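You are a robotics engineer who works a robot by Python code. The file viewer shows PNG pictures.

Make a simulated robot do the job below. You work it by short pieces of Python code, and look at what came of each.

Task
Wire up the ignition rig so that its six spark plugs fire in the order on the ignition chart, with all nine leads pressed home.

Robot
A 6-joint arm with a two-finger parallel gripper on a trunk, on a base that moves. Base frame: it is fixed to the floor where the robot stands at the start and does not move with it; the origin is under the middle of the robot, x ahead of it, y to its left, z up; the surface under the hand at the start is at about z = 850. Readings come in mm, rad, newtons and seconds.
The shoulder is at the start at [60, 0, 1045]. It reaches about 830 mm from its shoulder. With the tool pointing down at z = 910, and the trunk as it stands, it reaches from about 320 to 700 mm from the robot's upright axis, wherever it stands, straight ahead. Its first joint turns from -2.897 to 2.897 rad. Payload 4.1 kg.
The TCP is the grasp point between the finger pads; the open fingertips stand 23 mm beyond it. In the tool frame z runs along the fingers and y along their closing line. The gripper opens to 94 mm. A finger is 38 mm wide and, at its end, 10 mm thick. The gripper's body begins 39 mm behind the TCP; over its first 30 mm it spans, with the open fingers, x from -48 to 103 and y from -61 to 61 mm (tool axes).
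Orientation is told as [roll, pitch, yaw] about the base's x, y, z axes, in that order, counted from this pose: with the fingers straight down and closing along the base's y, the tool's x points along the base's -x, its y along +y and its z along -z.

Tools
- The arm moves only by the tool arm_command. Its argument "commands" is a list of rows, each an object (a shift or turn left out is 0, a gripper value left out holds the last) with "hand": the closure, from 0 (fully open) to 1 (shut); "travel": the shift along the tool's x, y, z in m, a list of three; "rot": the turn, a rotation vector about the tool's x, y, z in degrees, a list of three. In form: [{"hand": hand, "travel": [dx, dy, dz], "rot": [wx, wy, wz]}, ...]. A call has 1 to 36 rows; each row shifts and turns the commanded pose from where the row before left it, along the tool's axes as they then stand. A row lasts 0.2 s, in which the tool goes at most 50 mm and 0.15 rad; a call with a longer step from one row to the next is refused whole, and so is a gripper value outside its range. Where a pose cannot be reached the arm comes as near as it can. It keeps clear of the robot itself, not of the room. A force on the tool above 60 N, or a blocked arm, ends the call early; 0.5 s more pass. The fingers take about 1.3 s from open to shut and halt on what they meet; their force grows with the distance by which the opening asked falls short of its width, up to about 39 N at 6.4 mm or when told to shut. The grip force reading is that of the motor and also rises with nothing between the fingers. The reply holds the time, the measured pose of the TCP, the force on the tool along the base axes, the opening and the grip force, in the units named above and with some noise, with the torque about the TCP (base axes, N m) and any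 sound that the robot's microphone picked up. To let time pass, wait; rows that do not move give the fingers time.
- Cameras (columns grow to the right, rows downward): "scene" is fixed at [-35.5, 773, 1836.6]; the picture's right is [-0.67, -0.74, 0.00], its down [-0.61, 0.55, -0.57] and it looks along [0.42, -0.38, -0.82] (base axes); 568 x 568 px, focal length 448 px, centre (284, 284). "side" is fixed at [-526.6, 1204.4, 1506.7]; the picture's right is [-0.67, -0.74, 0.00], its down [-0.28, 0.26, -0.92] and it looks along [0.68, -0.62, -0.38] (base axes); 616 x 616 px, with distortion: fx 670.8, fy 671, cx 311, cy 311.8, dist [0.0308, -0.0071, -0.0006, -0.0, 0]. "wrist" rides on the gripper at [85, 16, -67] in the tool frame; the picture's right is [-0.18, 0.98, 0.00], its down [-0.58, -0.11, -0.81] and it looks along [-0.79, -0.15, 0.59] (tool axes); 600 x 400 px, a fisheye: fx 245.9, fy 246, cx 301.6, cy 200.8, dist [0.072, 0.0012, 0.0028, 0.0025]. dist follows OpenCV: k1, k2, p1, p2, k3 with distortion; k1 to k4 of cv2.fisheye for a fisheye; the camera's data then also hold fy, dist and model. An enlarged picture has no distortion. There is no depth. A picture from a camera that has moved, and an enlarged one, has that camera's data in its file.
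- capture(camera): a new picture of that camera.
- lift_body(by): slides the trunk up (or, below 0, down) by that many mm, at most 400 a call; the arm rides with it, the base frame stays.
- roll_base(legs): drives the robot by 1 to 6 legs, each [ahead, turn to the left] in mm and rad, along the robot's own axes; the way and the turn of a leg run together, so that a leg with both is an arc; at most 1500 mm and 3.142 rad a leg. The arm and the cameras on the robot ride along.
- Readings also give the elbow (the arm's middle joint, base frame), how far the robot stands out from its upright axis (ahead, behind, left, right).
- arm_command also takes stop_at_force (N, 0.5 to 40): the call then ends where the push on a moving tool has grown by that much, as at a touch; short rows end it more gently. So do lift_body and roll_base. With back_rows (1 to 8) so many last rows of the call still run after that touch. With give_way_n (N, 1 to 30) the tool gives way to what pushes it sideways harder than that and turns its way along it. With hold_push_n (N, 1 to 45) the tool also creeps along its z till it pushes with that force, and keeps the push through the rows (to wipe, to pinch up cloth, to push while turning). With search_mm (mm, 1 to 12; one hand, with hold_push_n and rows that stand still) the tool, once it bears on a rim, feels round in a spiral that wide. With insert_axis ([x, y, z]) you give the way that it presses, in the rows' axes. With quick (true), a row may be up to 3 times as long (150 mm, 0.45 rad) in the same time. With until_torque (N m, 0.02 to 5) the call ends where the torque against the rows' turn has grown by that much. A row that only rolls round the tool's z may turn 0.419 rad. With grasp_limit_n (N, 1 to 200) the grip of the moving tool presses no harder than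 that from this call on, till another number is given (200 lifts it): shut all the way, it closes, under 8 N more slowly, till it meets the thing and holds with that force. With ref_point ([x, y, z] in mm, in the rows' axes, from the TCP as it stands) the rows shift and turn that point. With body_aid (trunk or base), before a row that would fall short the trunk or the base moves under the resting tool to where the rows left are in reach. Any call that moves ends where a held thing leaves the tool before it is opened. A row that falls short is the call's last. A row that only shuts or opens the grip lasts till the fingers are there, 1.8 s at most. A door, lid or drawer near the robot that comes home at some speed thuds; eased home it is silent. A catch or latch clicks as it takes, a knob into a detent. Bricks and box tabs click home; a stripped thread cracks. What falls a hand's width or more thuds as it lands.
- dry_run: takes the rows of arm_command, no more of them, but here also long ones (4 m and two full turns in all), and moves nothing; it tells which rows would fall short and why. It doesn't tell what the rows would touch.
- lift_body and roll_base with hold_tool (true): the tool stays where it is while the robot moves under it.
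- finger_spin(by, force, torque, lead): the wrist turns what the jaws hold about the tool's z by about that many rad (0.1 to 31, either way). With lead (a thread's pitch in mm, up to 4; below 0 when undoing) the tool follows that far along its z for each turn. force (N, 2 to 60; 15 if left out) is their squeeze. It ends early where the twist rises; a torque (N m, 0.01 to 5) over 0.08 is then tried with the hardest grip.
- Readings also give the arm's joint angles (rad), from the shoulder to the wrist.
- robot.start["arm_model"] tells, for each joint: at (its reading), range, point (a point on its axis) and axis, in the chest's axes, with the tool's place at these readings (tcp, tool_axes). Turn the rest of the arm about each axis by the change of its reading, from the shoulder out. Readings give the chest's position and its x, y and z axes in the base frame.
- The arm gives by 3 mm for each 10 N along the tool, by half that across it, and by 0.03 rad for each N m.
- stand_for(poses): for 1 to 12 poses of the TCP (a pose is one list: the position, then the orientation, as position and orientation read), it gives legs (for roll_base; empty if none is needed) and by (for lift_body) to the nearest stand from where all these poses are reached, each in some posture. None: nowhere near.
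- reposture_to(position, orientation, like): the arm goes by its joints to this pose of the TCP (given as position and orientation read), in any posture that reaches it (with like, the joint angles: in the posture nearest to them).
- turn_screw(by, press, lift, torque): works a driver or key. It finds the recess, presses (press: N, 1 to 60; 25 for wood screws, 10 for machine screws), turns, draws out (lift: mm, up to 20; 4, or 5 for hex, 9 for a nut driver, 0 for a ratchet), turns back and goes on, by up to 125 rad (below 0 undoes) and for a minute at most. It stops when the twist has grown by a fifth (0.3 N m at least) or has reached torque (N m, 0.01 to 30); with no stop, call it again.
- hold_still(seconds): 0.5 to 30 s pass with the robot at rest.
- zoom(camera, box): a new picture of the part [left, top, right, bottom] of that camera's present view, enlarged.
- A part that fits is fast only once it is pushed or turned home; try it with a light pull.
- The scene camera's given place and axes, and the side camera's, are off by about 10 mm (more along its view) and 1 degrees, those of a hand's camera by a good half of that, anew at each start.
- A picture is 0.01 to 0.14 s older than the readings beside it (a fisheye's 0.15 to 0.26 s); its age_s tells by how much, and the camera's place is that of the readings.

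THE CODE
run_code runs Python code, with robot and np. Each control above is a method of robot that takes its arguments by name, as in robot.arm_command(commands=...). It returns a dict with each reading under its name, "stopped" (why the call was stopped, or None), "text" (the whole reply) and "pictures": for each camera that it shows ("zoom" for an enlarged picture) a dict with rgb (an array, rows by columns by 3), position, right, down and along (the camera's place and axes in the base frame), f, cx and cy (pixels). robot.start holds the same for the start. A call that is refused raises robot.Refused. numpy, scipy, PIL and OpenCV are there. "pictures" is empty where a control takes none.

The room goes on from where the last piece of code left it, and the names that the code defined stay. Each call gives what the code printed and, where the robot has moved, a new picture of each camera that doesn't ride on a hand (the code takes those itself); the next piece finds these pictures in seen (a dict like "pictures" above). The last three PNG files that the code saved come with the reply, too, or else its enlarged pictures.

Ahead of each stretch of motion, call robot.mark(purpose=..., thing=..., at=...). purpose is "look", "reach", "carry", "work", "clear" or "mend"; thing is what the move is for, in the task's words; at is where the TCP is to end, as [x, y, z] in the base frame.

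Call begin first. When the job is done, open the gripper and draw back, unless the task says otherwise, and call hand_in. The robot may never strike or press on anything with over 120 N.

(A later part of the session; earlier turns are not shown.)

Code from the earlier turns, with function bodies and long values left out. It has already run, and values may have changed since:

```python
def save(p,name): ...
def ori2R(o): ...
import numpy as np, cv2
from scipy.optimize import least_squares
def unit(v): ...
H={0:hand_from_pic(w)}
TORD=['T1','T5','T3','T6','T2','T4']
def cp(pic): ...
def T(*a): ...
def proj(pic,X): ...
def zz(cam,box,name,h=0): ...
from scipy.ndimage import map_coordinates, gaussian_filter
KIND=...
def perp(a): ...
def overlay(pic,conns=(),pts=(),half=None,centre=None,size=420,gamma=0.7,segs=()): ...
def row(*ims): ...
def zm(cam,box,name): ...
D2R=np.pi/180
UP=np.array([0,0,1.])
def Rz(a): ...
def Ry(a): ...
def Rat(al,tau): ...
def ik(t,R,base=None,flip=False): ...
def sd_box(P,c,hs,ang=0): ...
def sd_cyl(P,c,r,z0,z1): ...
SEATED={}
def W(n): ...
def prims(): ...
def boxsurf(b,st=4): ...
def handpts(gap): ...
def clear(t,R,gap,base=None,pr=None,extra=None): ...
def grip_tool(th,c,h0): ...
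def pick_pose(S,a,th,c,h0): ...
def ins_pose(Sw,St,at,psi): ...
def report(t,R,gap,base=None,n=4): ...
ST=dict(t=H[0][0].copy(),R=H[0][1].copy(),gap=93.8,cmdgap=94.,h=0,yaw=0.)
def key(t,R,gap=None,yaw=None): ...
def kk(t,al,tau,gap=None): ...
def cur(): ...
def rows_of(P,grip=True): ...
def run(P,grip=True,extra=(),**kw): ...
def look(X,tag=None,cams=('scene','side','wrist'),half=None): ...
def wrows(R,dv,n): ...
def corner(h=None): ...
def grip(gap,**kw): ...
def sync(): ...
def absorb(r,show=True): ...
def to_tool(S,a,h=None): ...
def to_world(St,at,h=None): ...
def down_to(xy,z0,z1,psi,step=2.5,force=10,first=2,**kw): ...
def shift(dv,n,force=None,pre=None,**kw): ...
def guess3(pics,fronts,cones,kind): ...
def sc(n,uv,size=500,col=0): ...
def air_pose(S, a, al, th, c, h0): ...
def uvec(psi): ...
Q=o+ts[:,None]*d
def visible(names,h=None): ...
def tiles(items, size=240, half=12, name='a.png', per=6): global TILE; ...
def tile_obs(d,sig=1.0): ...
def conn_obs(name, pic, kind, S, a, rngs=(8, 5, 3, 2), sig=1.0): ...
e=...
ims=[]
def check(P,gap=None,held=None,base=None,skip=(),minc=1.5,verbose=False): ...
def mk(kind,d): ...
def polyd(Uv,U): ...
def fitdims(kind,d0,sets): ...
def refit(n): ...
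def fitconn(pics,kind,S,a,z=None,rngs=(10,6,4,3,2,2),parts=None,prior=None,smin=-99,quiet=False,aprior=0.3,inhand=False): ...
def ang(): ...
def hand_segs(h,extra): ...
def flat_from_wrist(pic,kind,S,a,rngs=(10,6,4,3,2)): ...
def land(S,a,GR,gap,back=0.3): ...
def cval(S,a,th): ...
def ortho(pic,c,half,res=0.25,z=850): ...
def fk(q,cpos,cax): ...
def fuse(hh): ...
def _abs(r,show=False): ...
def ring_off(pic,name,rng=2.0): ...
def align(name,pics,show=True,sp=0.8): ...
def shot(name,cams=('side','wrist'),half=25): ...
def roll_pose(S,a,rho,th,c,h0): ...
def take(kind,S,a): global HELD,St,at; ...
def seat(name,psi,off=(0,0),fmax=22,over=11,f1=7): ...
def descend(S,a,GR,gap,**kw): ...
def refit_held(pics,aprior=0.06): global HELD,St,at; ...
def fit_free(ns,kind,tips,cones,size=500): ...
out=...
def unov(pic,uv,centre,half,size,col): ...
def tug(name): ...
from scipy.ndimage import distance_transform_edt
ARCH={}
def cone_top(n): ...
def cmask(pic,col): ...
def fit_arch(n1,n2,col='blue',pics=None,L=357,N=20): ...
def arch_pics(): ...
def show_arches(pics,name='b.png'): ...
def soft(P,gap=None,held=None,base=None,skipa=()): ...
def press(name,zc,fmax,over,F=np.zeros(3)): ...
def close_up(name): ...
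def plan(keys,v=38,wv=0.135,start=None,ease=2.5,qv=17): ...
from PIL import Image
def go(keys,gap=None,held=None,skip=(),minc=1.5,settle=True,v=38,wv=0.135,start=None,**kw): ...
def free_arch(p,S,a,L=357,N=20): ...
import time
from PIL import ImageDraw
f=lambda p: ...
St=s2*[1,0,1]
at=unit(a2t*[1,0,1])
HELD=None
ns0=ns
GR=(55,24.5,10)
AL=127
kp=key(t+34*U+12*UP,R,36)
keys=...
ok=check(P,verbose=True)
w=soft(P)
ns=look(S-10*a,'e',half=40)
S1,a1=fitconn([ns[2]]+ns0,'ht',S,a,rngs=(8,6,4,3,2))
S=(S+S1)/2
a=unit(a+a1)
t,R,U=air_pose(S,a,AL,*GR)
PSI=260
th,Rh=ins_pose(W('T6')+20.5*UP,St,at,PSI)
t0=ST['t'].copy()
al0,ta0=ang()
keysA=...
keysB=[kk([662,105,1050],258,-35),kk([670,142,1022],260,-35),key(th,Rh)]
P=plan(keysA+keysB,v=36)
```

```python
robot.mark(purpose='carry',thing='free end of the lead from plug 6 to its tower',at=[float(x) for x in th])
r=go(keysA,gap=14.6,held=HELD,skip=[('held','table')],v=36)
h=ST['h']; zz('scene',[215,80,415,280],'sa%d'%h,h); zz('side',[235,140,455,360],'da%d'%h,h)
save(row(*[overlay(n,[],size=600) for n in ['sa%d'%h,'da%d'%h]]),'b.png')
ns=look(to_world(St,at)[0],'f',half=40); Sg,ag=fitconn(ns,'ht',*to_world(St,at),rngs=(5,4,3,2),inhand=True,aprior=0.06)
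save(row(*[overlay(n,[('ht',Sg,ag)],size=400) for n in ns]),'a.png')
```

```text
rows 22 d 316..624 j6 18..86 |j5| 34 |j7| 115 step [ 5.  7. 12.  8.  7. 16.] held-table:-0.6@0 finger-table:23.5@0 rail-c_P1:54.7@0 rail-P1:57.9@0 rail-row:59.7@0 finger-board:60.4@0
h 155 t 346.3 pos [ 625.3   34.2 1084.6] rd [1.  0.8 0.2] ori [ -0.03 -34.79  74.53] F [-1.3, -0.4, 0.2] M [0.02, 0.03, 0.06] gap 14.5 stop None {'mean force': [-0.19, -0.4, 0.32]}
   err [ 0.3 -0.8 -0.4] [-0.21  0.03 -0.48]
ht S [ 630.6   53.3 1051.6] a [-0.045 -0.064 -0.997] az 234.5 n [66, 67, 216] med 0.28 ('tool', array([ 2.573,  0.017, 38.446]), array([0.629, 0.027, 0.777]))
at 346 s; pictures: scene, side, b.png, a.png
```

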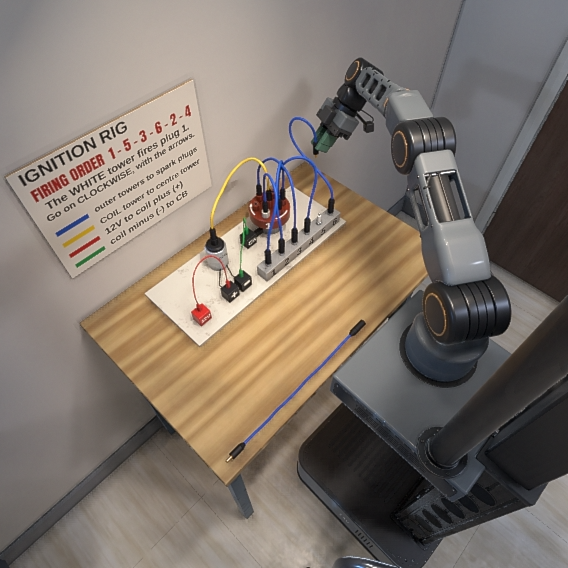

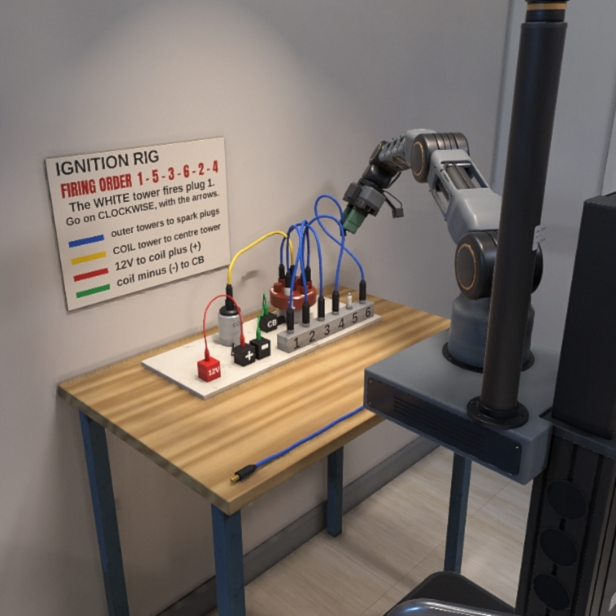

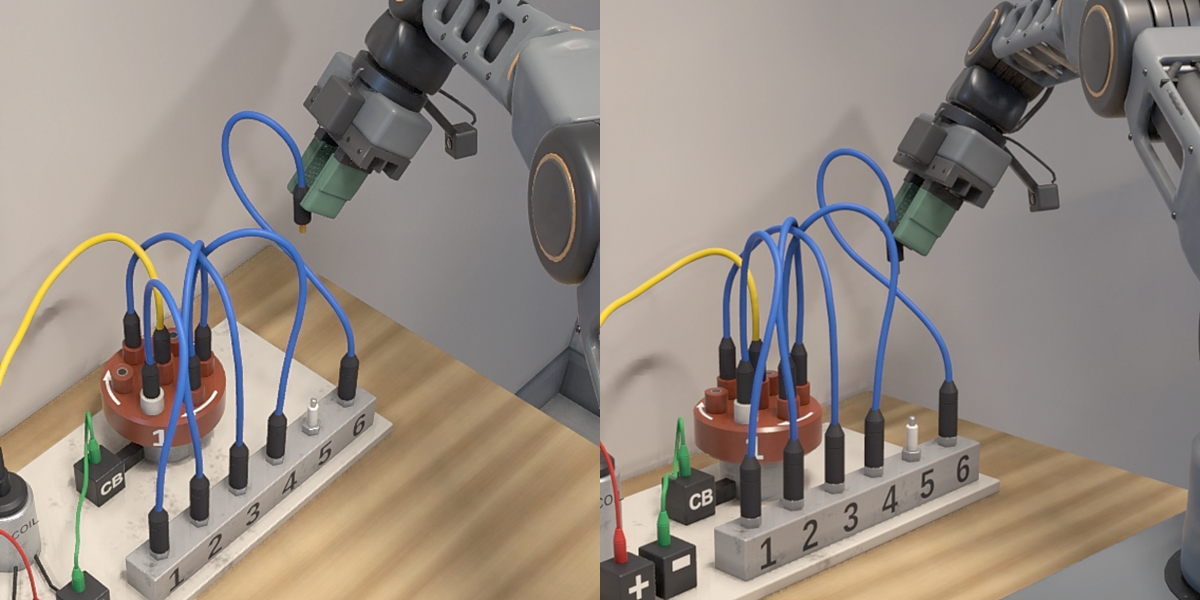

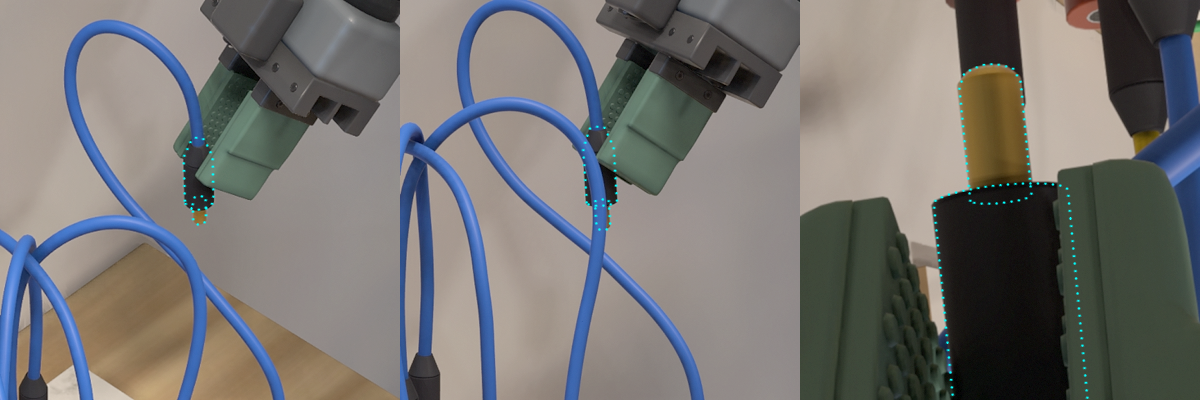

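```python
def hol(T,u0,u1):
    u=u0.copy()
    for i in range(len(T)-1):
        t0_,t1_=T[i],T[i+1]; u=u-(u@t1_)/(1+t0_@t1_)*(t0_+t1_)
    return np.arctan2(np.cross(u,u1)@T[-1],u@u1)
def rod(P,A,tA,uA,B,tB,uB,tw,gj=0.7,lg=220,L=357,obs=None,nf=25,hand=None):
    N=len(P)-1; sl=L/N
    def TT(Q):
        e=np.diff(Q,axis=0); n=np.linalg.norm(e,axis=1); return np.vstack([tA,e/n[:,None],tB]),n
    wt=np.ones(N+1); wt[0]=wt[-1]=np.sqrt(2)
    def f(x):
        Q=np.vstack([A,x.reshape(-1,3),B]); T,n=TT(Q); h_=hol(T,uA,uB); h_+=2*np.pi*np.round((tw-h_)/(2*np.pi))
        dT=np.diff(T,axis=0); dT=dT*(1+(dT**2).sum(1)/24)[:,None]
        r=[(dT*wt[:,None]).ravel()/np.sqrt(sl),(n-sl)*0.25,[np.sqrt(gj/L)*h_],np.sqrt(2*sl/lg**3*(Q[1:-1,2]-700))]
        M=np.vstack([Q[1:-1],(Q[1:]+Q[:-1])/2])
        if obs is not None: r.append(np.maximum(0,7.5-obs.query(M)[0])*0.012)
        if hand is not None: r.append(np.maximum(0,5-hand.query(M)[0])*0.03)
        return np.concatenate(r)
    P=P+np.linspace(0,1,N+1)[:,None]*(B-P[-1])
    x=least_squares(f,P[1:-1].ravel(),max_nfev=nf,x_scale=5.0).x; Q=np.vstack([A,x.reshape(-1,3),B]); h_=hol(TT(Q)[0],uA,uB); h_+=2*np.pi*np.round((tw-h_)/(2*np.pi))
    return Q,h_
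def ends(p,St,at):
    R=ori2R(p[3:6]); return p[:3]+R@(St-at*(cone_top('T6')[2]-W('T6')[2])),R@at,R[:,1]
def sim(Pp,Q,A,uA,tw,St,at,sub=1,**kw):
    out=[]
    for i in range(1,len(Pp)):
        for s in range(1,sub+1):
            p=Pp[i-1]+(Pp[i]-Pp[i-1])*s/sub; Q,tw=rod(Q,A,UP,uA,*ends(p,St,at),tw,**kw)
        out.append((Q,tw))
    return out
k0=key(*H[154][:2]); PA=plan(keysA,v=36,start=np.r_[k0[:6],0]); A6=cone_top('P6')
Q0=free_arch('P6',S,a,N=16); B,tB,uB=ends(PA[0],St,at); e=np.diff(Q0,axis=0); T=np.vstack([UP,e/np.linalg.norm(e,axis=1)[:,None],tB])
h0=hol(T,np.array([1.,0,0]),uB); uA=Rz(h0)@np.array([1.,0,0]); print(hol(T,uA,uB))
t1=time.time(); out=sim(PA,Q0,A6,uA,0,St,at,nf=12); print(time.time()-t1,[int(np.degrees(o[1])) for o in out]); Q,tw=out[-1]
ims=[]; sols={}
for gj in (0.4,0.8):
    Q2,tw2=rod(Q,A6,UP,uA,*ends(cur(),St,at),tw,gj=gj,nf=60); sols[gj]=(Q2,tw2); print(gj,np.degrees(tw2))
    ims+= [overlay(n,[],list(Q2),size=400) for n in ['sa155','da155']]
save(row(*ims),'a.png'); print(Q2.round(0))
```

```text
Traceback (most recent call last):
  File "code159", line 32, in <module>
    Q0=free_arch('P6',S,a,N=16); B,tB,uB=ends(PA[0],St,at); e=np.diff(Q0,axis=0); T=np.vstack([UP,e/np.linalg.norm(e,axis=1)[:,None],tB])
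                                         ~~~~^^^^^^^^^^^^^
  File "code159", line 23, in ends
    R=ori2R(p[3:6]); return p[:3]+R@(St-at*(cone_top('T6')[2]-W('T6')[2])),R@at,R[:,1]
                                            ~~~~~~~~^^^^^^
  File "code92", line 6, in cone_top
    k=SEATED[n]; return W(n)+UP*(KIND[k]['L']+10-(29.2 if k=='boot' else 0))
      ~~~~~~^^^
KeyError: 'T6'
at 346 s; pictures: none, as the robot has not moved
```

```python
print(KIND['ht']['L'],cone_top('T2')[2]-W('T2')[2])
def ends(p,St,at):
    R=ori2R(p[3:6]); return p[:3]+R@(St-at*(KIND['ht']['L']+10)),R@at,R[:,1]
B,tB,uB=ends(PA[0],St,at); e=np.diff(Q0,axis=0); T=np.vstack([UP,e/np.linalg.norm(e,axis=1)[:,None],tB])
h0=hol(T,np.array([1.,0,0]),uB); uA=Rz(h0)@np.array([1.,0,0]); print(hol(T,uA,uB))
t1=time.time(); out=sim(PA,Q0,A6,uA,0,St,at,nf=12); print(time.time()-t1,[int(np.degrees(o[1])) for o in out]); Q,tw=out[-1]
ims=[]; sols={}
for gj in (0.4,0.8):
    Q2,tw2=rod(Q,A6,UP,uA,*ends(cur(),St,at),tw,gj=gj,nf=60); sols[gj]=(Q2,tw2); print(gj,np.degrees(tw2))
    ims+= [overlay(n,[],list(Q2),size=400) for n in ['sa155','da155']]
save(row(*ims),'a.png'); print(Q2.round(0))
```

```text
27.6 37.60000000000002
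-1.8852034000931762e-16
1.4515366554260254 [-1, -1, 0, 1, 2, 5, 9, 14, 20, 27, 35, 43, 49, 56, 66, 78, 93, 114, 137, 171, 204, 220]
0.4 279.3882832544101
0.8 199.1737620874551
[[ 543.   70.  961.]
 [ 546.   73.  983.]
 [ 553.   81. 1002.]
 [ 562.   93. 1019.]
 [ 572.  106. 1034.]
 [ 582.  120. 1048.]
 [ 592.  133. 1063.]
 [ 602.  144. 1080.]
 [ 611.  150. 1099.]
 [ 620.  150. 1120.]
 [ 627.  141. 1139.]
 [ 632.  124. 1152.]
 [ 634.  102. 1156.]
 [ 634.   81. 1149.]
 [ 632.   65. 1133.]
 [ 631.   56. 1112.]
 [ 631.   54. 1090.]]
at 346 s; pictures: a.png
```

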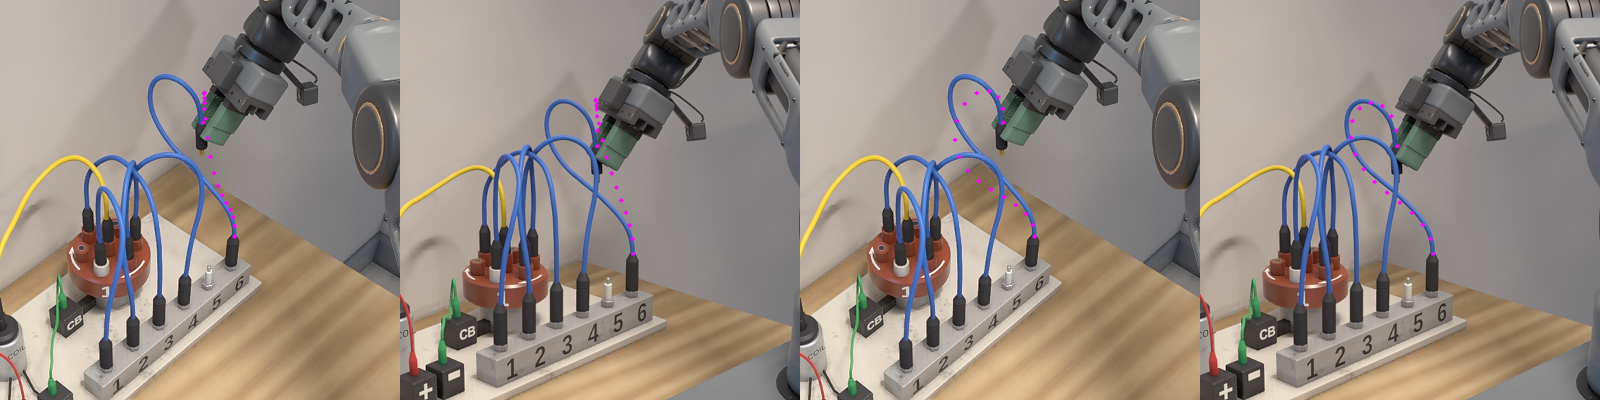

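```python
from scipy.spatial import cKDTree
DT={p:distance_transform_edt(~cmask(p,'blue')) for p in ['sa155','da155']}
def score(Q):
    M=np.vstack([Q,(Q[1:]+Q[:-1])/2]); return [np.minimum(map_coordinates(dt,proj(p,M).T[::-1],order=1,mode='nearest'),40).mean().round(1) for p,dt in DT.items()]
Q2,tw2=sols[0.8]; cand={}
for lg in (220,300):
  for gj in (0.77,1.0,1.3,1.8):
    for dt_ in (0,40,80):
        Q3,tw3=rod(Q2,A6,UP,Rz(-dt_*D2R)@uA,*ends(cur(),St,at),tw2,gj=gj,lg=lg,nf=60); cand[(lg,gj,dt_)]=(Q3,tw3); print(lg,gj,dt_,int(np.degrees(tw3)),score(Q3))
best=min(cand,key=lambda k:sum(score(cand[k][0]))); print(best); print(cand[best][0].round(0))
save(row(*[overlay(n,[],list(cand[best][0]),size=600) for n in ['sa155','da155']]),'a.png')
```

```text
220 0.77 0 206 [np.float64(6.6), np.float64(2.2)]
220 0.77 40 193 [np.float64(7.2), np.float64(3.8)]
220 0.77 80 19 [np.float64(9.7), np.float64(4.4)]
220 1.0 0 145 [np.float64(7.1), np.float64(4.0)]
220 1.0 40 21 [np.float64(8.2), np.float64(4.2)]
220 1.0 80 83 [np.float64(4.0), np.float64(2.0)]
220 1.3 0 80 [np.float64(3.9), np.float64(3.7)]
220 1.3 40 19 [np.float64(8.6), np.float64(4.4)]
220 1.3 80 19 [np.float64(9.6), np.float64(4.5)]
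220 1.8 0 36 [np.float64(0.1), np.float64(1.6)]
220 1.8 40 19 [np.float64(8.5), np.float64(4.4)]
220 1.8 80 24 [np.float64(9.6), np.float64(4.5)]
300 0.77 0 210 [np.float64(6.4), np.float64(2.4)]
300 0.77 40 201 [np.float64(6.9), np.float64(3.5)]
300 0.77 80 19 [np.float64(9.7), np.float64(4.4)]
300 1.0 0 151 [np.float64(6.9), np.float64(3.8)]
300 1.0 40 34 [np.float64(6.0), np.float64(3.1)]
300 1.0 80 88 [np.float64(3.2), np.float64(1.7)]
300 1.3 0 84 [np.float64(4.1), np.float64(3.6)]
300 1.3 40 19 [np.float64(8.7), np.float64(4.5)]
300 1.3 80 19 [np.float64(9.6), np.float64(4.4)]
300 1.8 0 38 [np.float64(0.1), np.float64(1.4)]
300 1.8 40 19 [np.float64(8.7), np.float64(4.6)]
300 1.8 80 26 [np.float64(9.6), np.float64(4.6)]
(300, 1.8, 0)
[[ 543.   70.  961.]
 [ 548.   70.  983.]
 [ 562.   71. 1000.]
 [ 580.   72. 1013.]
 [ 600.   73. 1023.]
 [ 621.   75. 1031.]
 [ 641.   78. 1039.]
 [ 661.   80. 1049.]
 [ 680.   82. 1061.]
 [ 694.   83. 1078.]
 [ 702.   82. 1099.]
 [ 700.   79. 1121.]
 [ 686.   72. 1137.]
 [ 665.   64. 1140.]
 [ 646.   58. 1131.]
 [ 634.   55. 1112.]
 [ 631.   54. 1090.]]
at 346 s; pictures: a.png
```

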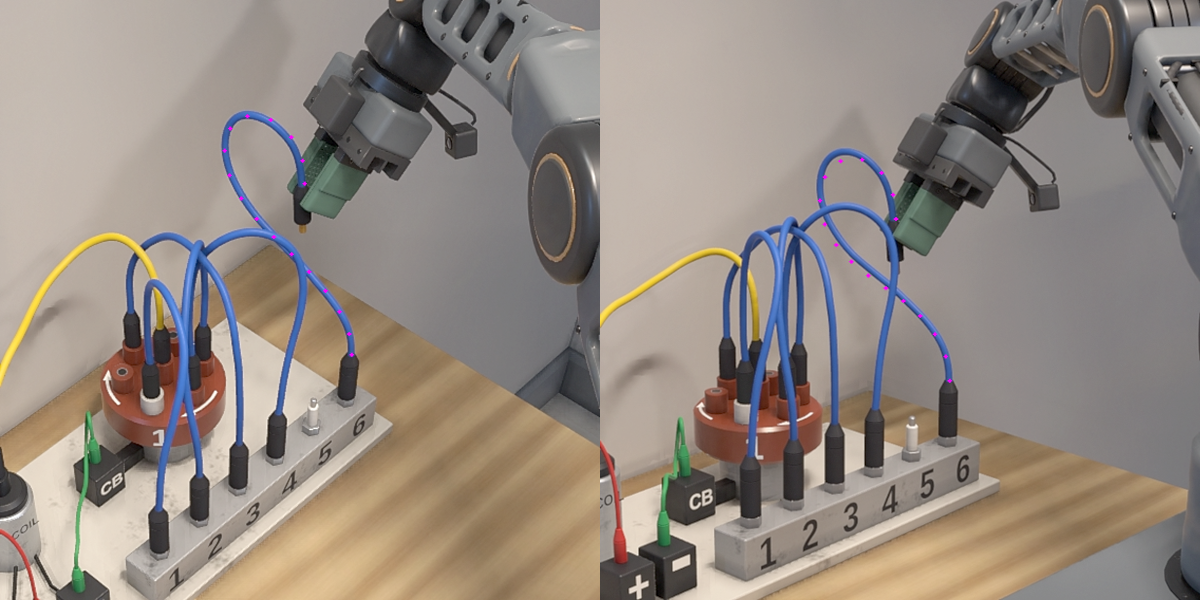

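```python
s2,a2t=to_tool(Sg,ag); print(s2,a2t); St=s2*[1,0,1]; at=unit(a2t*[1,0,1]); HELD=('ht',St,at)
GJ,LG=1.7,300
Qn,twn=rod(cand[best][0],A6,UP,uA,*ends(cur(),St,at),cand[best][1],gj=GJ,lg=LG,nf=80); print(score(Qn),np.degrees(twn))
def dense(A,k=8):
    u=np.linspace(0,len(A)-1,len(A)*k); return np.c_[[np.interp(u,np.arange(len(A)),A[:,i]) for i in range(3)]].T
def obstacles():
    O=[dense(A) for A in ARCH.values()]
    for n in SEATED:
        c=cone_top(n); O.append(np.array([c+[4.5*np.cos(x),4.5*np.sin(x),-z] for z in np.arange(8,60,3) for x in np.arange(0,6.28,0.8)]))
    O.append(np.array([W('TC')+[x,y,-12] for x in np.arange(-50,51,4) for y in np.arange(-50,51,4) if x*x+y*y<2600]))
    return cKDTree(np.vstack(O))
OBS=obstacles()
def handtree(p,St,at,gap=14.6):
    R=ori2R(p[3:6]); e1,e2=perp(at); X=[v for v in handpts(gap).values()]+[np.array([St+s*at+(7.5 if s<0 else 3)*(np.cos(x)*e1+np.sin(x)*e2) for s in np.arange(-26,15,2) for x in np.arange(0,6.28,0.5)])]
    return cKDTree(np.vstack(X)@R.T+p[:3])
def sim2(Pp,Q,A,uA,tw,St,at,step=3,**kw):
    out=[]
    for i in range(1,len(Pp)):
        sub=int(np.ceil(max(np.linalg.norm(Pp[i,:3]-Pp[i-1,:3])/step,np.linalg.norm(Pp[i,3:6]-Pp[i-1,3:6])*80/step,1)))
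        for s in range(1,sub+1):
            p=Pp[i-1]+(Pp[i]-Pp[i-1])*s/sub; Q,tw=rod(Q,A,UP,uA,*ends(p,St,at),tw,gj=GJ,lg=LG,obs=OBS,hand=handtree(p,St,at),nf=8,**kw)
        out.append((Q,tw,Pp[i]))
    return out
def draw3(items,St,at,name='a.png',sz=400):
    im=Image.new('RGB',(sz*len(items),2*sz),'white'); dr=ImageDraw.Draw(im)
    for j,(Q,tw,p) in enumerate(items):
        for v in (0,1):
            k=sz/330; f=(lambda X:(j*sz+sz-(X[1]+20)*k,sz-(X[0]-470)*k)) if v==0 else (lambda X:(j*sz+sz-(X[1]+20)*k,2*sz-(X[2]-900)*k))
            if p is not None:
                for X in handtree(p,St,at).data[::7]:
                    x,y=f(X)
                    if j*sz<x<j*sz+sz and v*sz<y<v*sz+sz: dr.point((x,y),fill=(120,160,120))
            for k_,A in ARCH.items():
                if k_[0]!='V12': dr.line([f(X) for X in A if X[1]<310],fill='orange' if k_[0]=='COIL' else (150,170,255),width=2) if (A[:,1]<310).sum()>1 else None
            for n in TORD+['TC','P4','P5','P6']:
                x,y=f(W(n)); dr.ellipse([x-9,y-9,x+9,y+9],outline='gray')
            dr.line([f(X) for X in Q],fill='red',width=4)
            if v==0:
                for X in Q[::2]: dr.text(f(X),'%d'%(X[2]-900),fill='black')
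        dr.text((j*sz+5,5),'tw %d'%np.degrees(tw),fill='black')
    im.save(name)
th,Rh=ins_pose(W('T6')+20.5*UP,St,at,PSI); ts,_=ins_pose(W('T6'),St,at,PSI)
PB=plan([kk([662,105,1050],258,-38),kk([670,142,1022],260,-39),key(th,Rh),key(ts,Rh)],v=20)
t1=time.time(); out=sim2(PB,Qn,A6,uA,twn,St,at); print(time.time()-t1,len(out),[int(np.degrees(o[1])) for o in out])
Qf,twf=rod(out[-1][0],A6,UP,uA,*ends(PB[-1],St,at),out[-1][1],gj=GJ,lg=LG,obs=OBS,nf=80)
draw3([out[2],out[5],out[-1],(Qf,twf,None)],St,at)
```

```text
[ 2.573  0.017 38.446] [0.629 0.027 0.777]
[np.float64(1.7), np.float64(3.2)] 46.51041673562683
8.845408916473389 11 [42, 27, 21, 34, 39, 47, 55, 66, 63, 62, 63]
at 346 s; pictures: a.png
```

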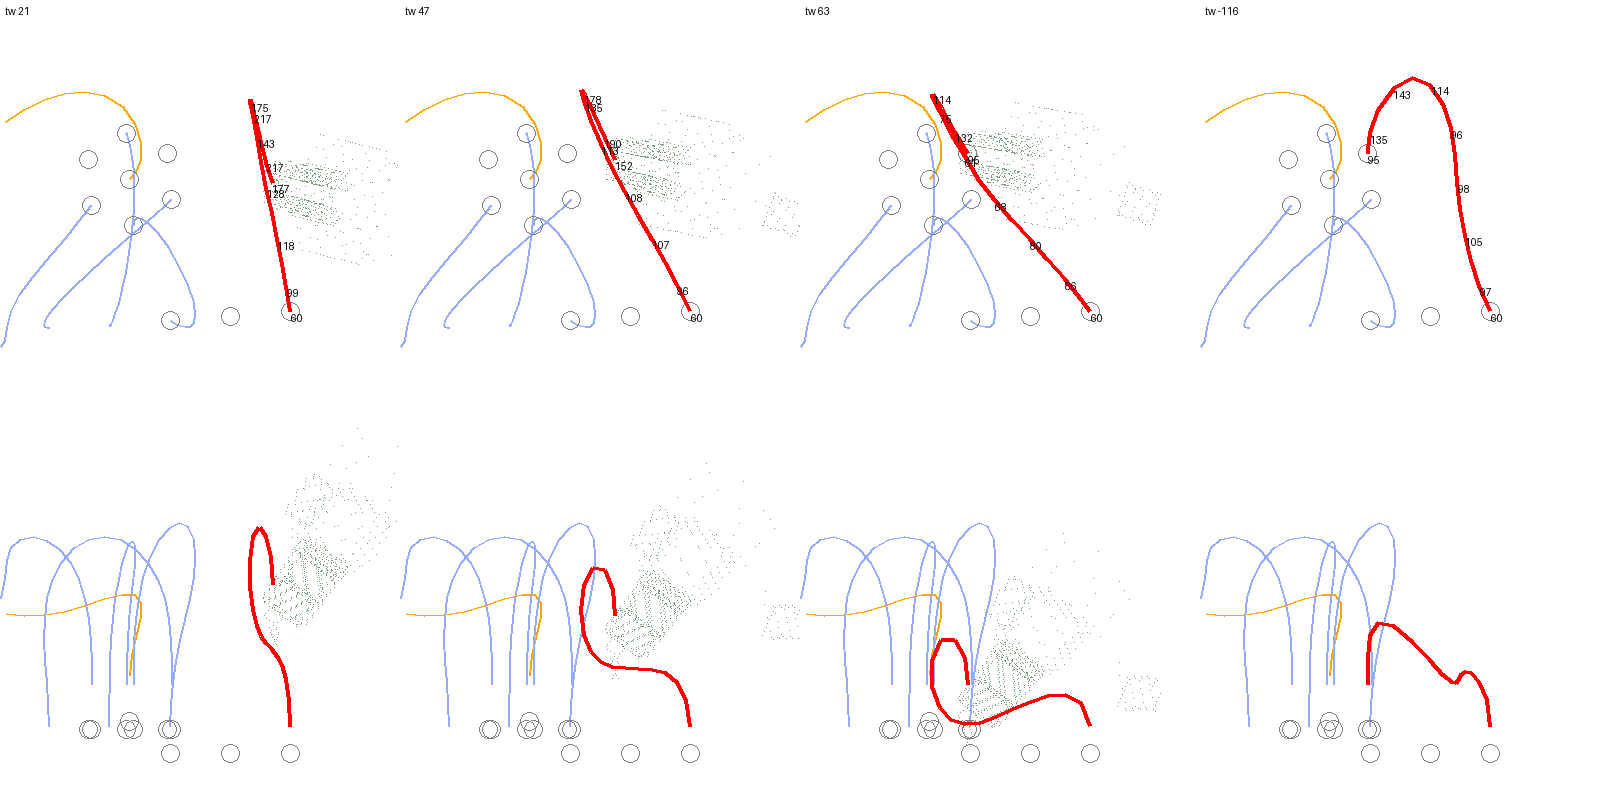

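```python
def stand_pose(phi,rad,AL,tilt=24):
    a_=uvec(phi)*np.sin(tilt*D2R)-UP*np.cos(tilt*D2R); tip=np.r_[(W('P6')+rad*uvec(phi))[:2],850.8]; S_=tip-a_*KIND['ht']['tip']
    U=uvec(AL); U=unit(U-a_*(U@a_)); t_=np.arctan2(at[2],at[0]); z=np.sin(t_)*a_-np.cos(t_)*U; x=np.cos(t_)*a_+np.sin(t_)*U; R=np.c_[x,np.cross(z,x),z]
    return S_-R@St,R,S_,a_
def relaxed(plug,S_,a_,k,St,at,N=16):
    Q=free_arch(plug,S_,a_,N=N); B,tB,uB=ends(k,St,at); A=cone_top(plug); Q,_=rod(Q,A,UP,np.array([1.,0,0]),B,tB,uB,0,gj=0,lg=LG,nf=60)
    e=np.diff(Q,axis=0); T=np.vstack([UP,e/np.linalg.norm(e,axis=1)[:,None],tB]); return Q,Rz(hol(T,np.array([1.,0,0]),uB))@np.array([1.,0,0])
items=[]
for phi,AL1 in ((208,115),(208,150)):
    ts_,Rs_,S_,a_=stand_pose(phi,245,AL1); ks=key(ts_,Rs_,0,AL1-180); print(ks[:3].round(0),np.degrees(ks[3:6]).round(0)); report(ts_,Rs_,30)
    Q,uA2=relaxed('P6',S_,a_,ks,St,at)
    PR=plan([kk([400,-50,985],170,-18),kk([510,-60,1060],230,-30),kk([625,20,1070],256,-37),kk([662,105,1050],258,-38),kk([670,142,1022],260,-39),key(th,Rh),key(ts,Rh)],v=36,start=ks)
    out=sim2(PR,Q,A6,uA2,0,St,at,step=6); print([int(np.degrees(o[1])) for o in out]); items+=[out[-9],out[-1]]
draw3(items,St,at)
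```

```text
[333. -16. 892.] [-30. -36. -46.]
 t [333. -16. 892.] d 335 q [  30.   45.  131. -114.   44.  141.] [(5.0, 'finger', 'table'), (14.1, 'cam', 'table'), (34.8, 'rail', 'table'), (76.6, 'neck', 'table')]
[0, -1, -3, -4, -6, -7, -8, -8, -8, -8, -10, -11, -12, -14, -16, -18, -18, -18, -15, -10, -2, 11, 30, 52, 77, 103, 135, 171, 194, 201, 206]
[325. -24. 897.] [-23. -25. -20.]
 t [325. -24. 897.] d 309 q [  43.   38.  136. -151.   29.  135.] [(11.3, 'finger', 'table'), (47.6, 'cam', 'table'), (52.1, 'rail', 'table'), (91.7, 'motor', 'table')]
[1, 3, 7, 8, 9, 9, 10, 11, 16, 20, 19, 17, 14, 12, 11, 11, 14, 21, 33, 49, 69, 91, 114, 155, 195, 219, 222, 224]
at 346 s; pictures: a.png
```

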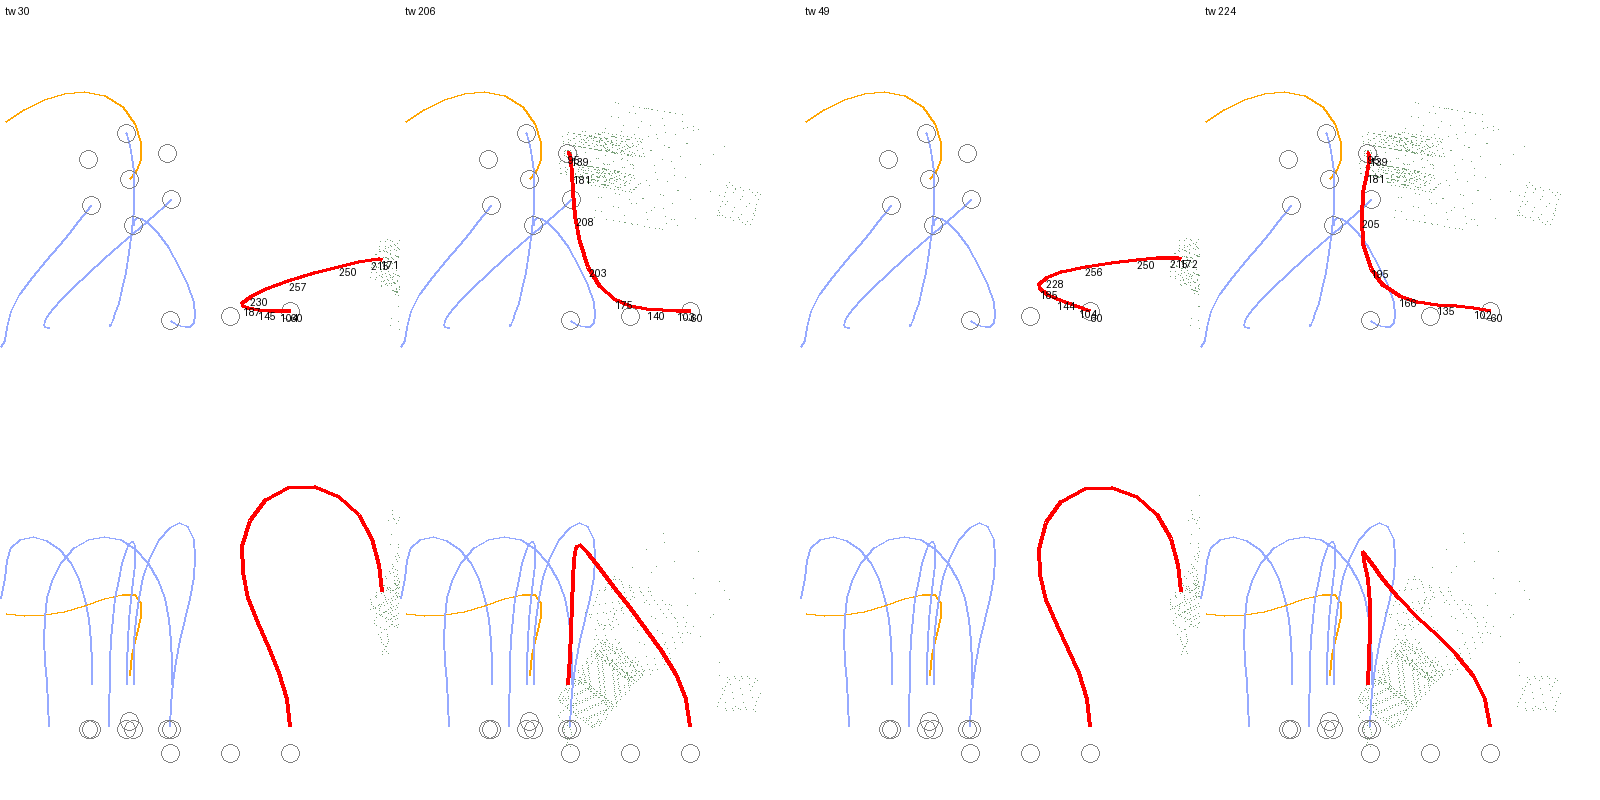

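```python
def sim3(Pp,Q,A,uA,tw,St,at,gj=GJ,nf=30,contact=False,step=8):
    out=[]
    for i in range(1,len(Pp)):
        sub=int(np.ceil(max(np.linalg.norm(Pp[i,:3]-Pp[i-1,:3])/step,np.linalg.norm(Pp[i,3:6]-Pp[i-1,3:6])*80/step,1)))
        for s in range(1,sub+1):
            p=Pp[i-1]+(Pp[i]-Pp[i-1])*s/sub; ht=handtree(p,St,at); Q,tw=rod(Q,A,UP,uA,*ends(p,St,at),tw,gj=gj,lg=LG,obs=OBS,hand=ht if contact else None,nf=nf)
            M=dense(Q[:-2],4); dd=ht.query(M)[0]; j=dd.argmin(); tip=p[:3]+ori2R(p[3:6])@(St+14.5*at); jt=np.linalg.norm((M-tip)[:45,:2],axis=1).argmin()
            out.append((Q,tw,p,dd[j]-3.5,M[j],M[jt]-tip))
    return out
def show3(out,k=1):
    for o in out[::k]: print(o[2][:3].round(0),np.degrees(o[2][3:6]).round(0),'tw %d'%np.degrees(o[1]),'clear %.0f'%o[3],o[4].round(0),'strand-tip',o[5].round(0))
Qn,twn=rod(cand[best][0],A6,UP,uA,*ends(cur(),St,at),cand[best][1],gj=1.8,lg=LG,nf=80); print(score(Qn),np.degrees(twn)); GJ=1.8
for name,ks in {'in':[kk([600,45,1075],255,-39),kk([600,100,1075],255,-39),kk([640,130,1060],258,-39)],
                'low':[kk([620,40,1055],255,-39),kk([625,100,1050],255,-39),kk([650,135,1040],258,-39)],
                'high':[kk([620,45,1110],255,-39),kk([625,100,1110],255,-39),kk([650,135,1080],258,-39)]}.items():
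    print(name); out=sim3(plan(ks,v=20,ease=0.5),Qn,A6,uA,twn,St,at,gj=GJ,step=12); show3(out)
```

```text
[np.float64(1.0), np.float64(2.8)] 41.26606483103603
in
[ 617.   36. 1082.] [ -0. -36.  75.] tw 32 clear 15 [ 620.   76. 1031.] strand-tip [-2. 21. -4.]
[ 609.   38. 1079.] [ -0. -37.  75.] tw 25 clear 11 [ 615.   75. 1030.] strand-tip [ 0. 17. -2.]
[ 605.   44. 1077.] [ -0. -38.  75.] tw 14 clear 4 [ 610.   74. 1028.] strand-tip [-1. 10. -2.]
[ 600.   50. 1075.] [  0. -39.  75.] tw 4 clear -2 [ 609.   74. 1029.] strand-tip [-1.  3. -2.]
[ 600.   58. 1075.] [  0. -39.  75.] tw -9 clear 1 [ 609.   74. 1029.] strand-tip [-1. -6. -2.]
[ 600.   67. 1075.] [  0. -39.  75.] tw -22 clear 9 [ 609.   74. 1029.] strand-tip [ -1. -15.  -2.]
[ 600.   76. 1075.] [  0. -39.  75.] tw -34 clear 9 [ 624.   75. 1036.] strand-tip [ -2. -23.  -2.]
[ 600.   85. 1075.] [  0. -39.  75.] tw -47 clear 8 [ 623.   75. 1037.] strand-tip [  3. -32.   1.]
[ 600.   94. 1075.] [  0. -39.  75.] tw -58 clear 13 [ 622.   75. 1037.] strand-tip [  2. -40.   2.]
[ 600.  102. 1075.] [  0. -39.  75.] tw -70 clear 14 [ 629.  117. 1134.] strand-tip [  1. -49.   2.]
[ 605.  109. 1073.] [  0. -39.  75.] tw -80 clear 13 [ 633.  122. 1132.] strand-tip [  2. -55.   6.]
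[ 610.  116. 1071.] [  0. -39.  76.] tw -90 clear 12 [ 638.  128. 1130.] strand-tip [  2. -61.  10.]
[ 617.  120. 1068.] [  0. -39.  76.] tw -98 clear 12 [ 645.  131. 1127.] strand-tip [  0. -65.  14.]
[ 625.  124. 1066.] [  0. -39.  77.] tw -107 clear 11 [ 651.  134. 1124.] strand-tip [ -1. -69.  17.]
[ 632.  127. 1063.] [  0. -39.  77.] tw -115 clear 9 [ 687.  109. 1123.] strand-tip [ -3. -72.  21.]
[ 640.  130. 1060.] [  0. -39.  78.] tw -123 clear 6 [ 693.  109. 1119.] strand-tip [ -5. -75.  24.]
low
[ 624.   35. 1076.] [ -0. -36.  75.] tw 37 clear 17 [ 627.   77. 1030.] strand-tip [-2. 24.  1.]
[ 622.   36. 1068.] [ -0. -37.  75.] tw 34 clear 13 [ 628.   77. 1029.] strand-tip [-5. 21.  6.]
[ 621.   39. 1061.] [ -0. -38.  75.] tw 27 clear 7 [ 629.   77. 1027.] strand-tip [-3. 16. 11.]
[ 620.   43. 1054.] [  0. -39.  75.] tw 20 clear 1 [ 625.   76. 1024.] strand-tip [-1. 12. 16.]
[ 621.   51. 1053.] [  0. -39.  75.] tw 4 clear -2 [ 625.   75. 1023.] strand-tip [-1.  3. 16.]
[ 621.   60. 1052.] [  0. -39.  75.] tw -11 clear -3 [ 625.   74. 1023.] strand-tip [-1. -7. 16.]
[ 622.   68. 1052.] [  0. -39.  75.] tw -28 clear -0 [ 641.   74. 1027.] strand-tip [ -2. -16.  17.]
[ 622.   77. 1052.] [  0. -39.  75.] tw -44 clear -2 [ 630.   73. 1025.] strand-tip [ -3. -25.  18.]
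[ 623.   85. 1051.] [  0. -39.  75.] tw -59 clear -0 [ 640.   72. 1028.] strand-tip [  1. -34.  20.]
[ 624.   94. 1051.] [  0. -39.  75.] tw -73 clear 5 [ 639.   72. 1030.] strand-tip [ -1. -43.  22.]
[ 626.  102. 1049.] [  0. -39.  75.] tw -86 clear 9 [ 644.   71. 1032.] strand-tip [ -3. -51.  24.]
[ 629.  110. 1048.] [  0. -39.  75.] tw -98 clear 10 [ 654.  123. 1108.] strand-tip [ -6. -59.  26.]
[ 633.  117. 1046.] [  0. -39.  76.] tw -110 clear 9 [ 658.  128. 1107.] strand-tip [ -6. -65.  30.]
[ 638.  123. 1044.] [  0. -39.  76.] tw -121 clear 4 [ 679.   72. 1054.] strand-tip [ -6. -72.  33.]
[ 644.  129. 1042.] [  0. -39.  77.] tw -131 clear -0 [ 684.   74. 1057.] strand-tip [ 52. -56. 102.]
[ 650.  135. 1040.] [  0. -39.  78.] tw -141 clear -1 [ 687.   76. 1060.] strand-tip [ 48. -59. 103.]
high
[ 624.   36. 1093.] [ -0. -36.  75.] tw 35 clear 18 [ 629.   78. 1037.] strand-tip [ -5.  22. -11.]
[ 622.   38. 1101.] [ -0. -38.  75.] tw 29 clear 17 [ 632.   77. 1042.] strand-tip [ -0.  18. -15.]
[ 621.   44. 1106.] [ -0. -38.  75.] tw 18 clear 15 [ 636.   77. 1046.] strand-tip [ -1.  11. -18.]
[ 620.   51. 1110.] [  0. -39.  75.] tw 5 clear 15 [ 639.   76. 1050.] strand-tip [ -1.   3. -22.]
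[ 621.   59. 1110.] [  0. -39.  75.] tw -9 clear 15 [ 639.   75. 1049.] strand-tip [ -1.  -6. -22.]
[ 621.   68. 1110.] [  0. -39.  75.] tw -24 clear 18 [ 639.   75. 1050.] strand-tip [ -2. -15. -22.]
[ 622.   76. 1110.] [  0. -39.  75.] tw -39 clear 23 [ 653.   74. 1058.] strand-tip [  2. -24. -19.]
[ 623.   85. 1110.] [  0. -39.  75.] tw -53 clear 21 [ 676.   92. 1156.] strand-tip [  0. -32. -18.]
[ 624.   94. 1110.] [  0. -39.  75.] tw -66 clear 16 [ 680.   94. 1155.] strand-tip [ -1. -41. -18.]
[ 626.  102. 1110.] [  0. -39.  75.] tw -79 clear 12 [ 679.   98. 1155.] strand-tip [  1. -49. -14.]
[ 629.  109. 1106.] [  0. -39.  75.] tw -89 clear 8 [ 680.  103. 1153.] strand-tip [ -2. -55. -11.]
[ 632.  117. 1103.] [  0. -39.  76.] tw -99 clear 4 [ 681.  107. 1151.] strand-tip [ -0. -62.  -6.]
[ 636.  122. 1098.] [  0. -39.  76.] tw -108 clear 2 [ 687.  107. 1146.] strand-tip [ -3. -67.  -2.]
[ 641.  127. 1092.] [  0. -39.  77.] tw -116 clear 1 [ 689.  111. 1142.] strand-tip [ -2. -71.   5.]
[ 645.  131. 1086.] [  0. -39.  77.] tw -124 clear -2 [ 692.  114. 1138.] strand-tip [ -0. -75.  12.]
[ 650.  135. 1080.] [  0. -39.  78.] tw -131 clear -0 [ 694.  117. 1134.] strand-tip [ -4. -79.  16.]
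at 346 s; pictures: none, as the robot has not moved
```

```python
res={}
for PSI in (250,262):
    th,Rh=ins_pose(W('T6')+20.5*UP,St,at,PSI); ts,_=ins_pose(W('T6'),St,at,PSI); report(ts,Rh,22)
    ks=[kk([622,45,1108],254,-39),kk([630,95,1102],PSI,-39),kk([655,130,1060],PSI,-39),kk([668,148,1025],PSI,-39),key(th,Rh),key(ts,Rh)]
    out=sim3(plan(ks,v=20,ease=0.5),Qn,A6,uA,twn,St,at,gj=GJ,step=3,contact=True,nf=15); print(PSI); show3(out,5); res[PSI]=out; print(out[-1][0].round(0))
draw3([res[250][-18][:3],res[250][-1][:3],res[262][-18][:3],res[262][-1][:3]],St,at)
```

```text
t [666. 151. 989.] d 600 q [  22.   62.   59.   43.   66. -111.] [(3.2, 'finger', 'c_T2'), (5.1, 'finger', 'T2'), (10.6, 'finger', 'c_TC'), (11.2, 'finger', 'T6')]
250
[ 625.   35. 1087.] [ -0. -35.  75.] tw 39 clear 19 [ 630.   78. 1035.] strand-tip [-5. 24. -7.]
[ 623.   38. 1099.] [ -0. -37.  74.] tw 29 clear 16 [ 632.   77. 1041.] strand-tip [ -1.  18. -14.]
[ 623.   49. 1106.] [ -0. -39.  74.] tw 8 clear 13 [ 636.   75. 1045.] strand-tip [ -2.   5. -19.]
[ 624.   62. 1107.] [  0. -39.  72.] tw -17 clear 14 [ 641.   73. 1048.] strand-tip [  1. -10. -18.]
[ 626.   75. 1106.] [  0. -39.  71.] tw -41 clear 21 [ 655.   70. 1055.] strand-tip [ -2. -24. -17.]
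[ 628.   87. 1104.] [  0. -39.  70.] tw -64 clear 19 [ 685.   86. 1149.] strand-tip [  0. -38. -12.]
[ 633.  100. 1099.] [  0. -39.  70.] tw -84 clear 12 [ 685.   92. 1147.] strand-tip [ -4. -51.  -7.]
[ 638.  109. 1091.] [  0. -39.  70.] tw -100 clear 8 [ 691.   95. 1141.] strand-tip [ -4. -61.   1.]
[ 644.  117. 1082.] [  0. -39.  70.] tw -113 clear 6 [ 695.   96. 1133.] strand-tip [ -9. -68.   8.]
[ 649.  123. 1072.] [  0. -39.  70.] tw -124 clear 4 [ 697.  101. 1128.] strand-tip [ -8. -74.  18.]
[ 654.  129. 1062.] [  0. -39.  70.] tw -136 clear 2 [ 701.  102. 1119.] strand-tip [ 43. -67.  88.]
[ 659.  135. 1052.] [  0. -39.  70.] tw -146 clear 1 [ 689.   71. 1067.] strand-tip [ 40. -68.  94.]
[ 664.  141. 1041.] [  0. -39.  70.] tw -151 clear 1 [ 693.   74. 1060.] strand-tip [ 39. -69.  96.]
[ 667.  147. 1028.] [  0. -39.  70.] tw -155 clear 1 [ 696.   77. 1051.] strand-tip [ 39. -70.  99.]
[ 666.  150. 1013.] [  0. -39.  70.] tw -161 clear -1 [ 694.   78. 1045.] strand-tip [ 40. -66. 108.]
[ 666.  151. 1000.] [  0. -39.  70.] tw -163 clear 1 [ 693.   75. 1033.] strand-tip [ 42. -66. 111.]
[[ 543.   70.  961.]
 [ 549.   72.  982.]
 [ 565.   75.  998.]
 [ 585.   77. 1007.]
 [ 607.   77. 1010.]
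 [ 629.   75. 1012.]
 [ 651.   72. 1015.]
 [ 673.   71. 1020.]
 [ 693.   74. 1030.]
 [ 708.   83. 1043.]
 [ 716.  100. 1057.]
 [ 714.  120. 1065.]
 [ 705.  141. 1065.]
 [ 693.  157. 1055.]
 [ 682.  166. 1038.]
 [ 675.  171. 1018.]
 [ 673.  171.  995.]]
 t [670. 149. 989.] d 627 q [  22.   69.   45.   39.   78. -114.] [(6.7, 'finger', 'c_T2'), (10.1, 'finger', 'T2'), (11.2, 'finger', 'T6'), (14.1, 'finger', 'c_TC')]
262
[ 625.   35. 1087.] [ -0. -35.  74.] tw 39 clear 19 [ 630.   78. 1035.] strand-tip [-5. 24. -7.]
[ 623.   38. 1099.] [ -0. -37.  74.] tw 29 clear 16 [ 632.   77. 1041.] strand-tip [ -1.  18. -14.]
[ 623.   49. 1106.] [ -0. -39.  75.] tw 9 clear 13 [ 636.   76. 1045.] strand-tip [ -2.   5. -19.]
[ 624.   62. 1107.] [  0. -39.  77.] tw -12 clear 14 [ 640.   77. 1048.] strand-tip [  2.  -7. -18.]
[ 626.   74. 1106.] [  0. -39.  79.] tw -32 clear 19 [ 641.   78. 1047.] strand-tip [  1. -19. -17.]
[ 628.   87. 1104.] [  0. -39.  81.] tw -52 clear 19 [ 655.   79. 1055.] strand-tip [ -0. -31. -15.]
[ 633.  100. 1099.] [  0. -39.  82.] tw -73 clear 11 [ 685.  102. 1145.] strand-tip [  1. -43.  -9.]
[ 638.  109. 1091.] [  0. -39.  82.] tw -90 clear 5 [ 692.  104. 1139.] strand-tip [  1. -53.  -1.]
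[ 643.  117. 1082.] [  0. -39.  82.] tw -104 clear 3 [ 694.  107. 1133.] strand-tip [ -3. -60.   6.]
[ 649.  123. 1072.] [  0. -39.  82.] tw -115 clear 1 [ 699.  108. 1125.] strand-tip [ -2. -67.  15.]
[ 654.  129. 1062.] [  0. -39.  82.] tw -127 clear -1 [ 701.  113. 1119.] strand-tip [ -6. -73.  22.]
[ 659.  135. 1052.] [  0. -39.  82.] tw -128 clear -1 [ 706.  119. 1108.] strand-tip [ -3. -76.  28.]
[ 663.  142. 1041.] [  0. -39.  82.] tw -129 clear -0 [ 712.  126. 1097.] strand-tip [  0. -78.  32.]
[ 667.  147. 1028.] [  0. -39.  82.] tw -136 clear -1 [ 715.  130. 1085.] strand-tip [ 51. -62.  84.]
[ 669.  149. 1015.] [  0. -39.  82.] tw -135 clear 0 [ 718.  133. 1072.] strand-tip [ 53. -61.  84.]
[ 670.  149. 1002.] [  0. -39.  82.] tw -140 clear -1 [ 710.   93. 1021.] strand-tip [ 53. -59.  90.]
[670. 149. 989.] [  0. -39.  82.] tw -147 clear -2 [ 711.   89. 1015.] strand-tip [ 52. -61.  96.]
[[ 543.   70.  961.]
 [ 549.   73.  982.]
 [ 565.   78.  996.]
 [ 586.   83. 1003.]
 [ 608.   86. 1003.]
 [ 631.   86. 1001.]
 [ 653.   85.  999.]
 [ 675.   84. 1000.]
 [ 697.   85. 1006.]
 [ 715.   90. 1018.]
 [ 725.  103. 1033.]
 [ 726.  120. 1047.]
 [ 716.  139. 1054.]
 [ 701.  155. 1050.]
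 [ 686.  165. 1037.]
 [ 676.  170. 1017.]
 [ 673.  171.  995.]]
at 346 s; pictures: a.png
```

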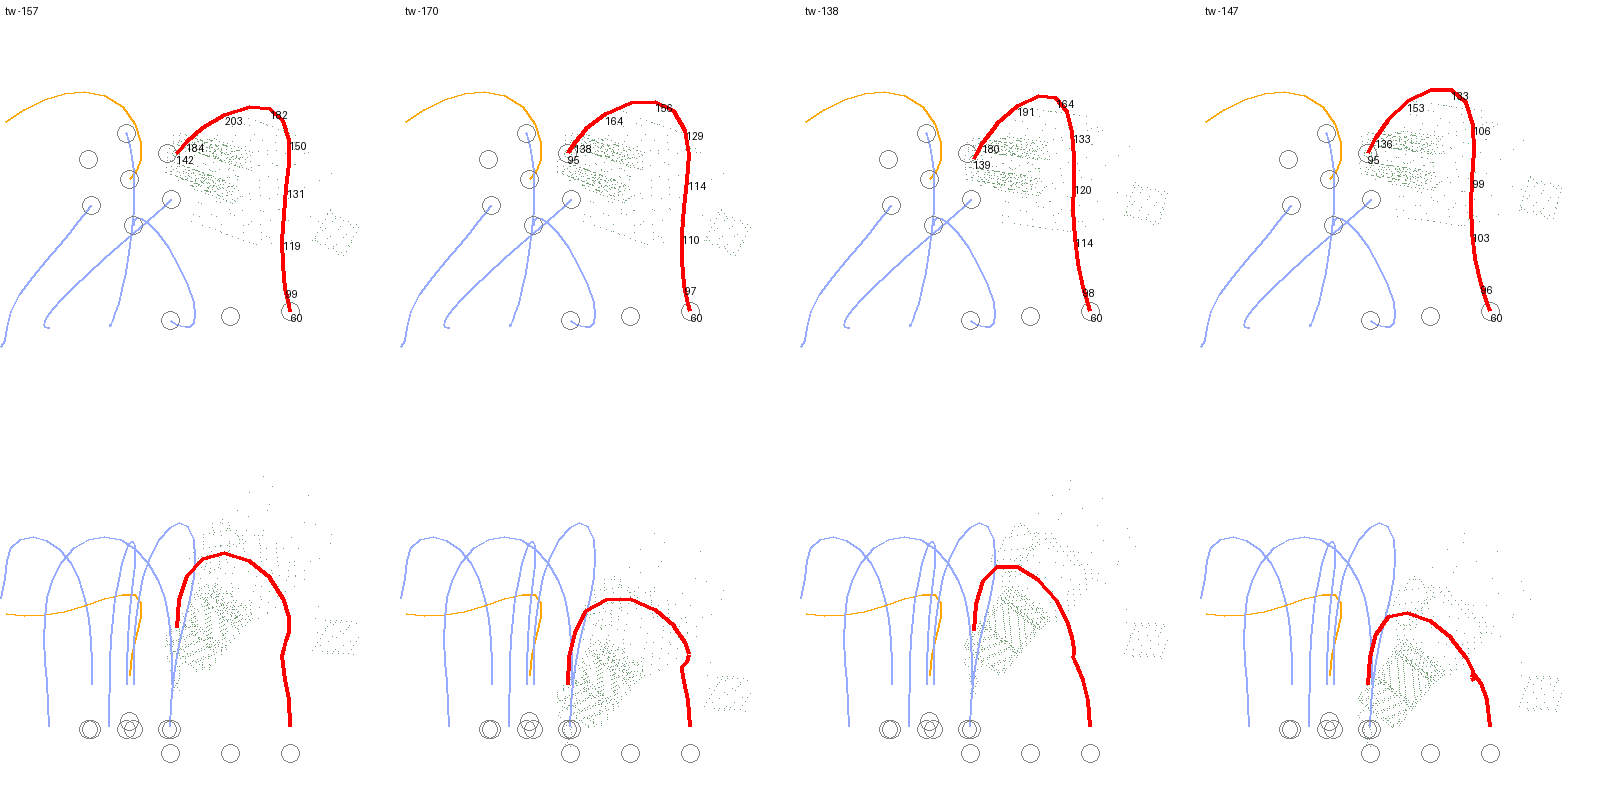

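```python
PSI=258; th,Rh=ins_pose(W('T6')+20.5*UP,St,at,PSI)
r=go([kk([622,42,1110],255,-38),kk([630,92,1108],257,-39),kk([648,122,1075],PSI,-39)],gap=14.6,held=HELD,v=16)
h=ST['h']; zz('scene',[215,80,415,280],'sa%d'%h,h); zz('side',[235,140,455,360],'da%d'%h,h)
save(row(*[overlay(n,[],size=600) for n in ['sa%d'%h,'da%d'%h]]),'b.png')
ns=look(to_world(St,at)[0],'f',half=40); Sg,ag=fitconn(ns,'ht',*to_world(St,at),rngs=(5,4,3,2),inhand=True,aprior=0.06)
save(row(*[overlay(n,[('ht',Sg,ag)],size=400) for n in ns]),'a.png')
Image.fromarray(robot.capture(camera='wrist')['pictures']['wrist']['rgb']).resize((900,600)).save('c.png')
```

```text
rows 11 d 608..624 j6 81..88 |j5| 39 |j7| 112 step [1. 1. 3. 2. 1. 0.] held-c_T2:39.6@11 held-c_TC:55.9@11 finger-c_T2:61.4@11 held-c_T4:67.3@11 held-c_T3:70.9@11 held-T2:73.5@11
h 156 t 349.1 pos [ 647.   120.3 1075.2] rd [1.1 0.7 0.8] ori [  0.26 -39.03  78.18] F [-0.2, -1.1, 0.1] M [-0.02, 0.03, -0.01] gap 14.5 stop None {'mean force': [-0.32, -0.11, 0.3]}
   err [-1.  -1.7  0.2] [0.07 0.19 0.34]
ht S [ 651.3  141.8 1043.9] a [-0.032  0.013 -0.999] az 158.2 n [51, 64, 143] med 0.24 ('tool', array([ 2.707,  0.01 , 38.106]), array([0.625, 0.03 , 0.78 ]))
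at 351 s; pictures: scene, side, b.png, a.png, c.png
```

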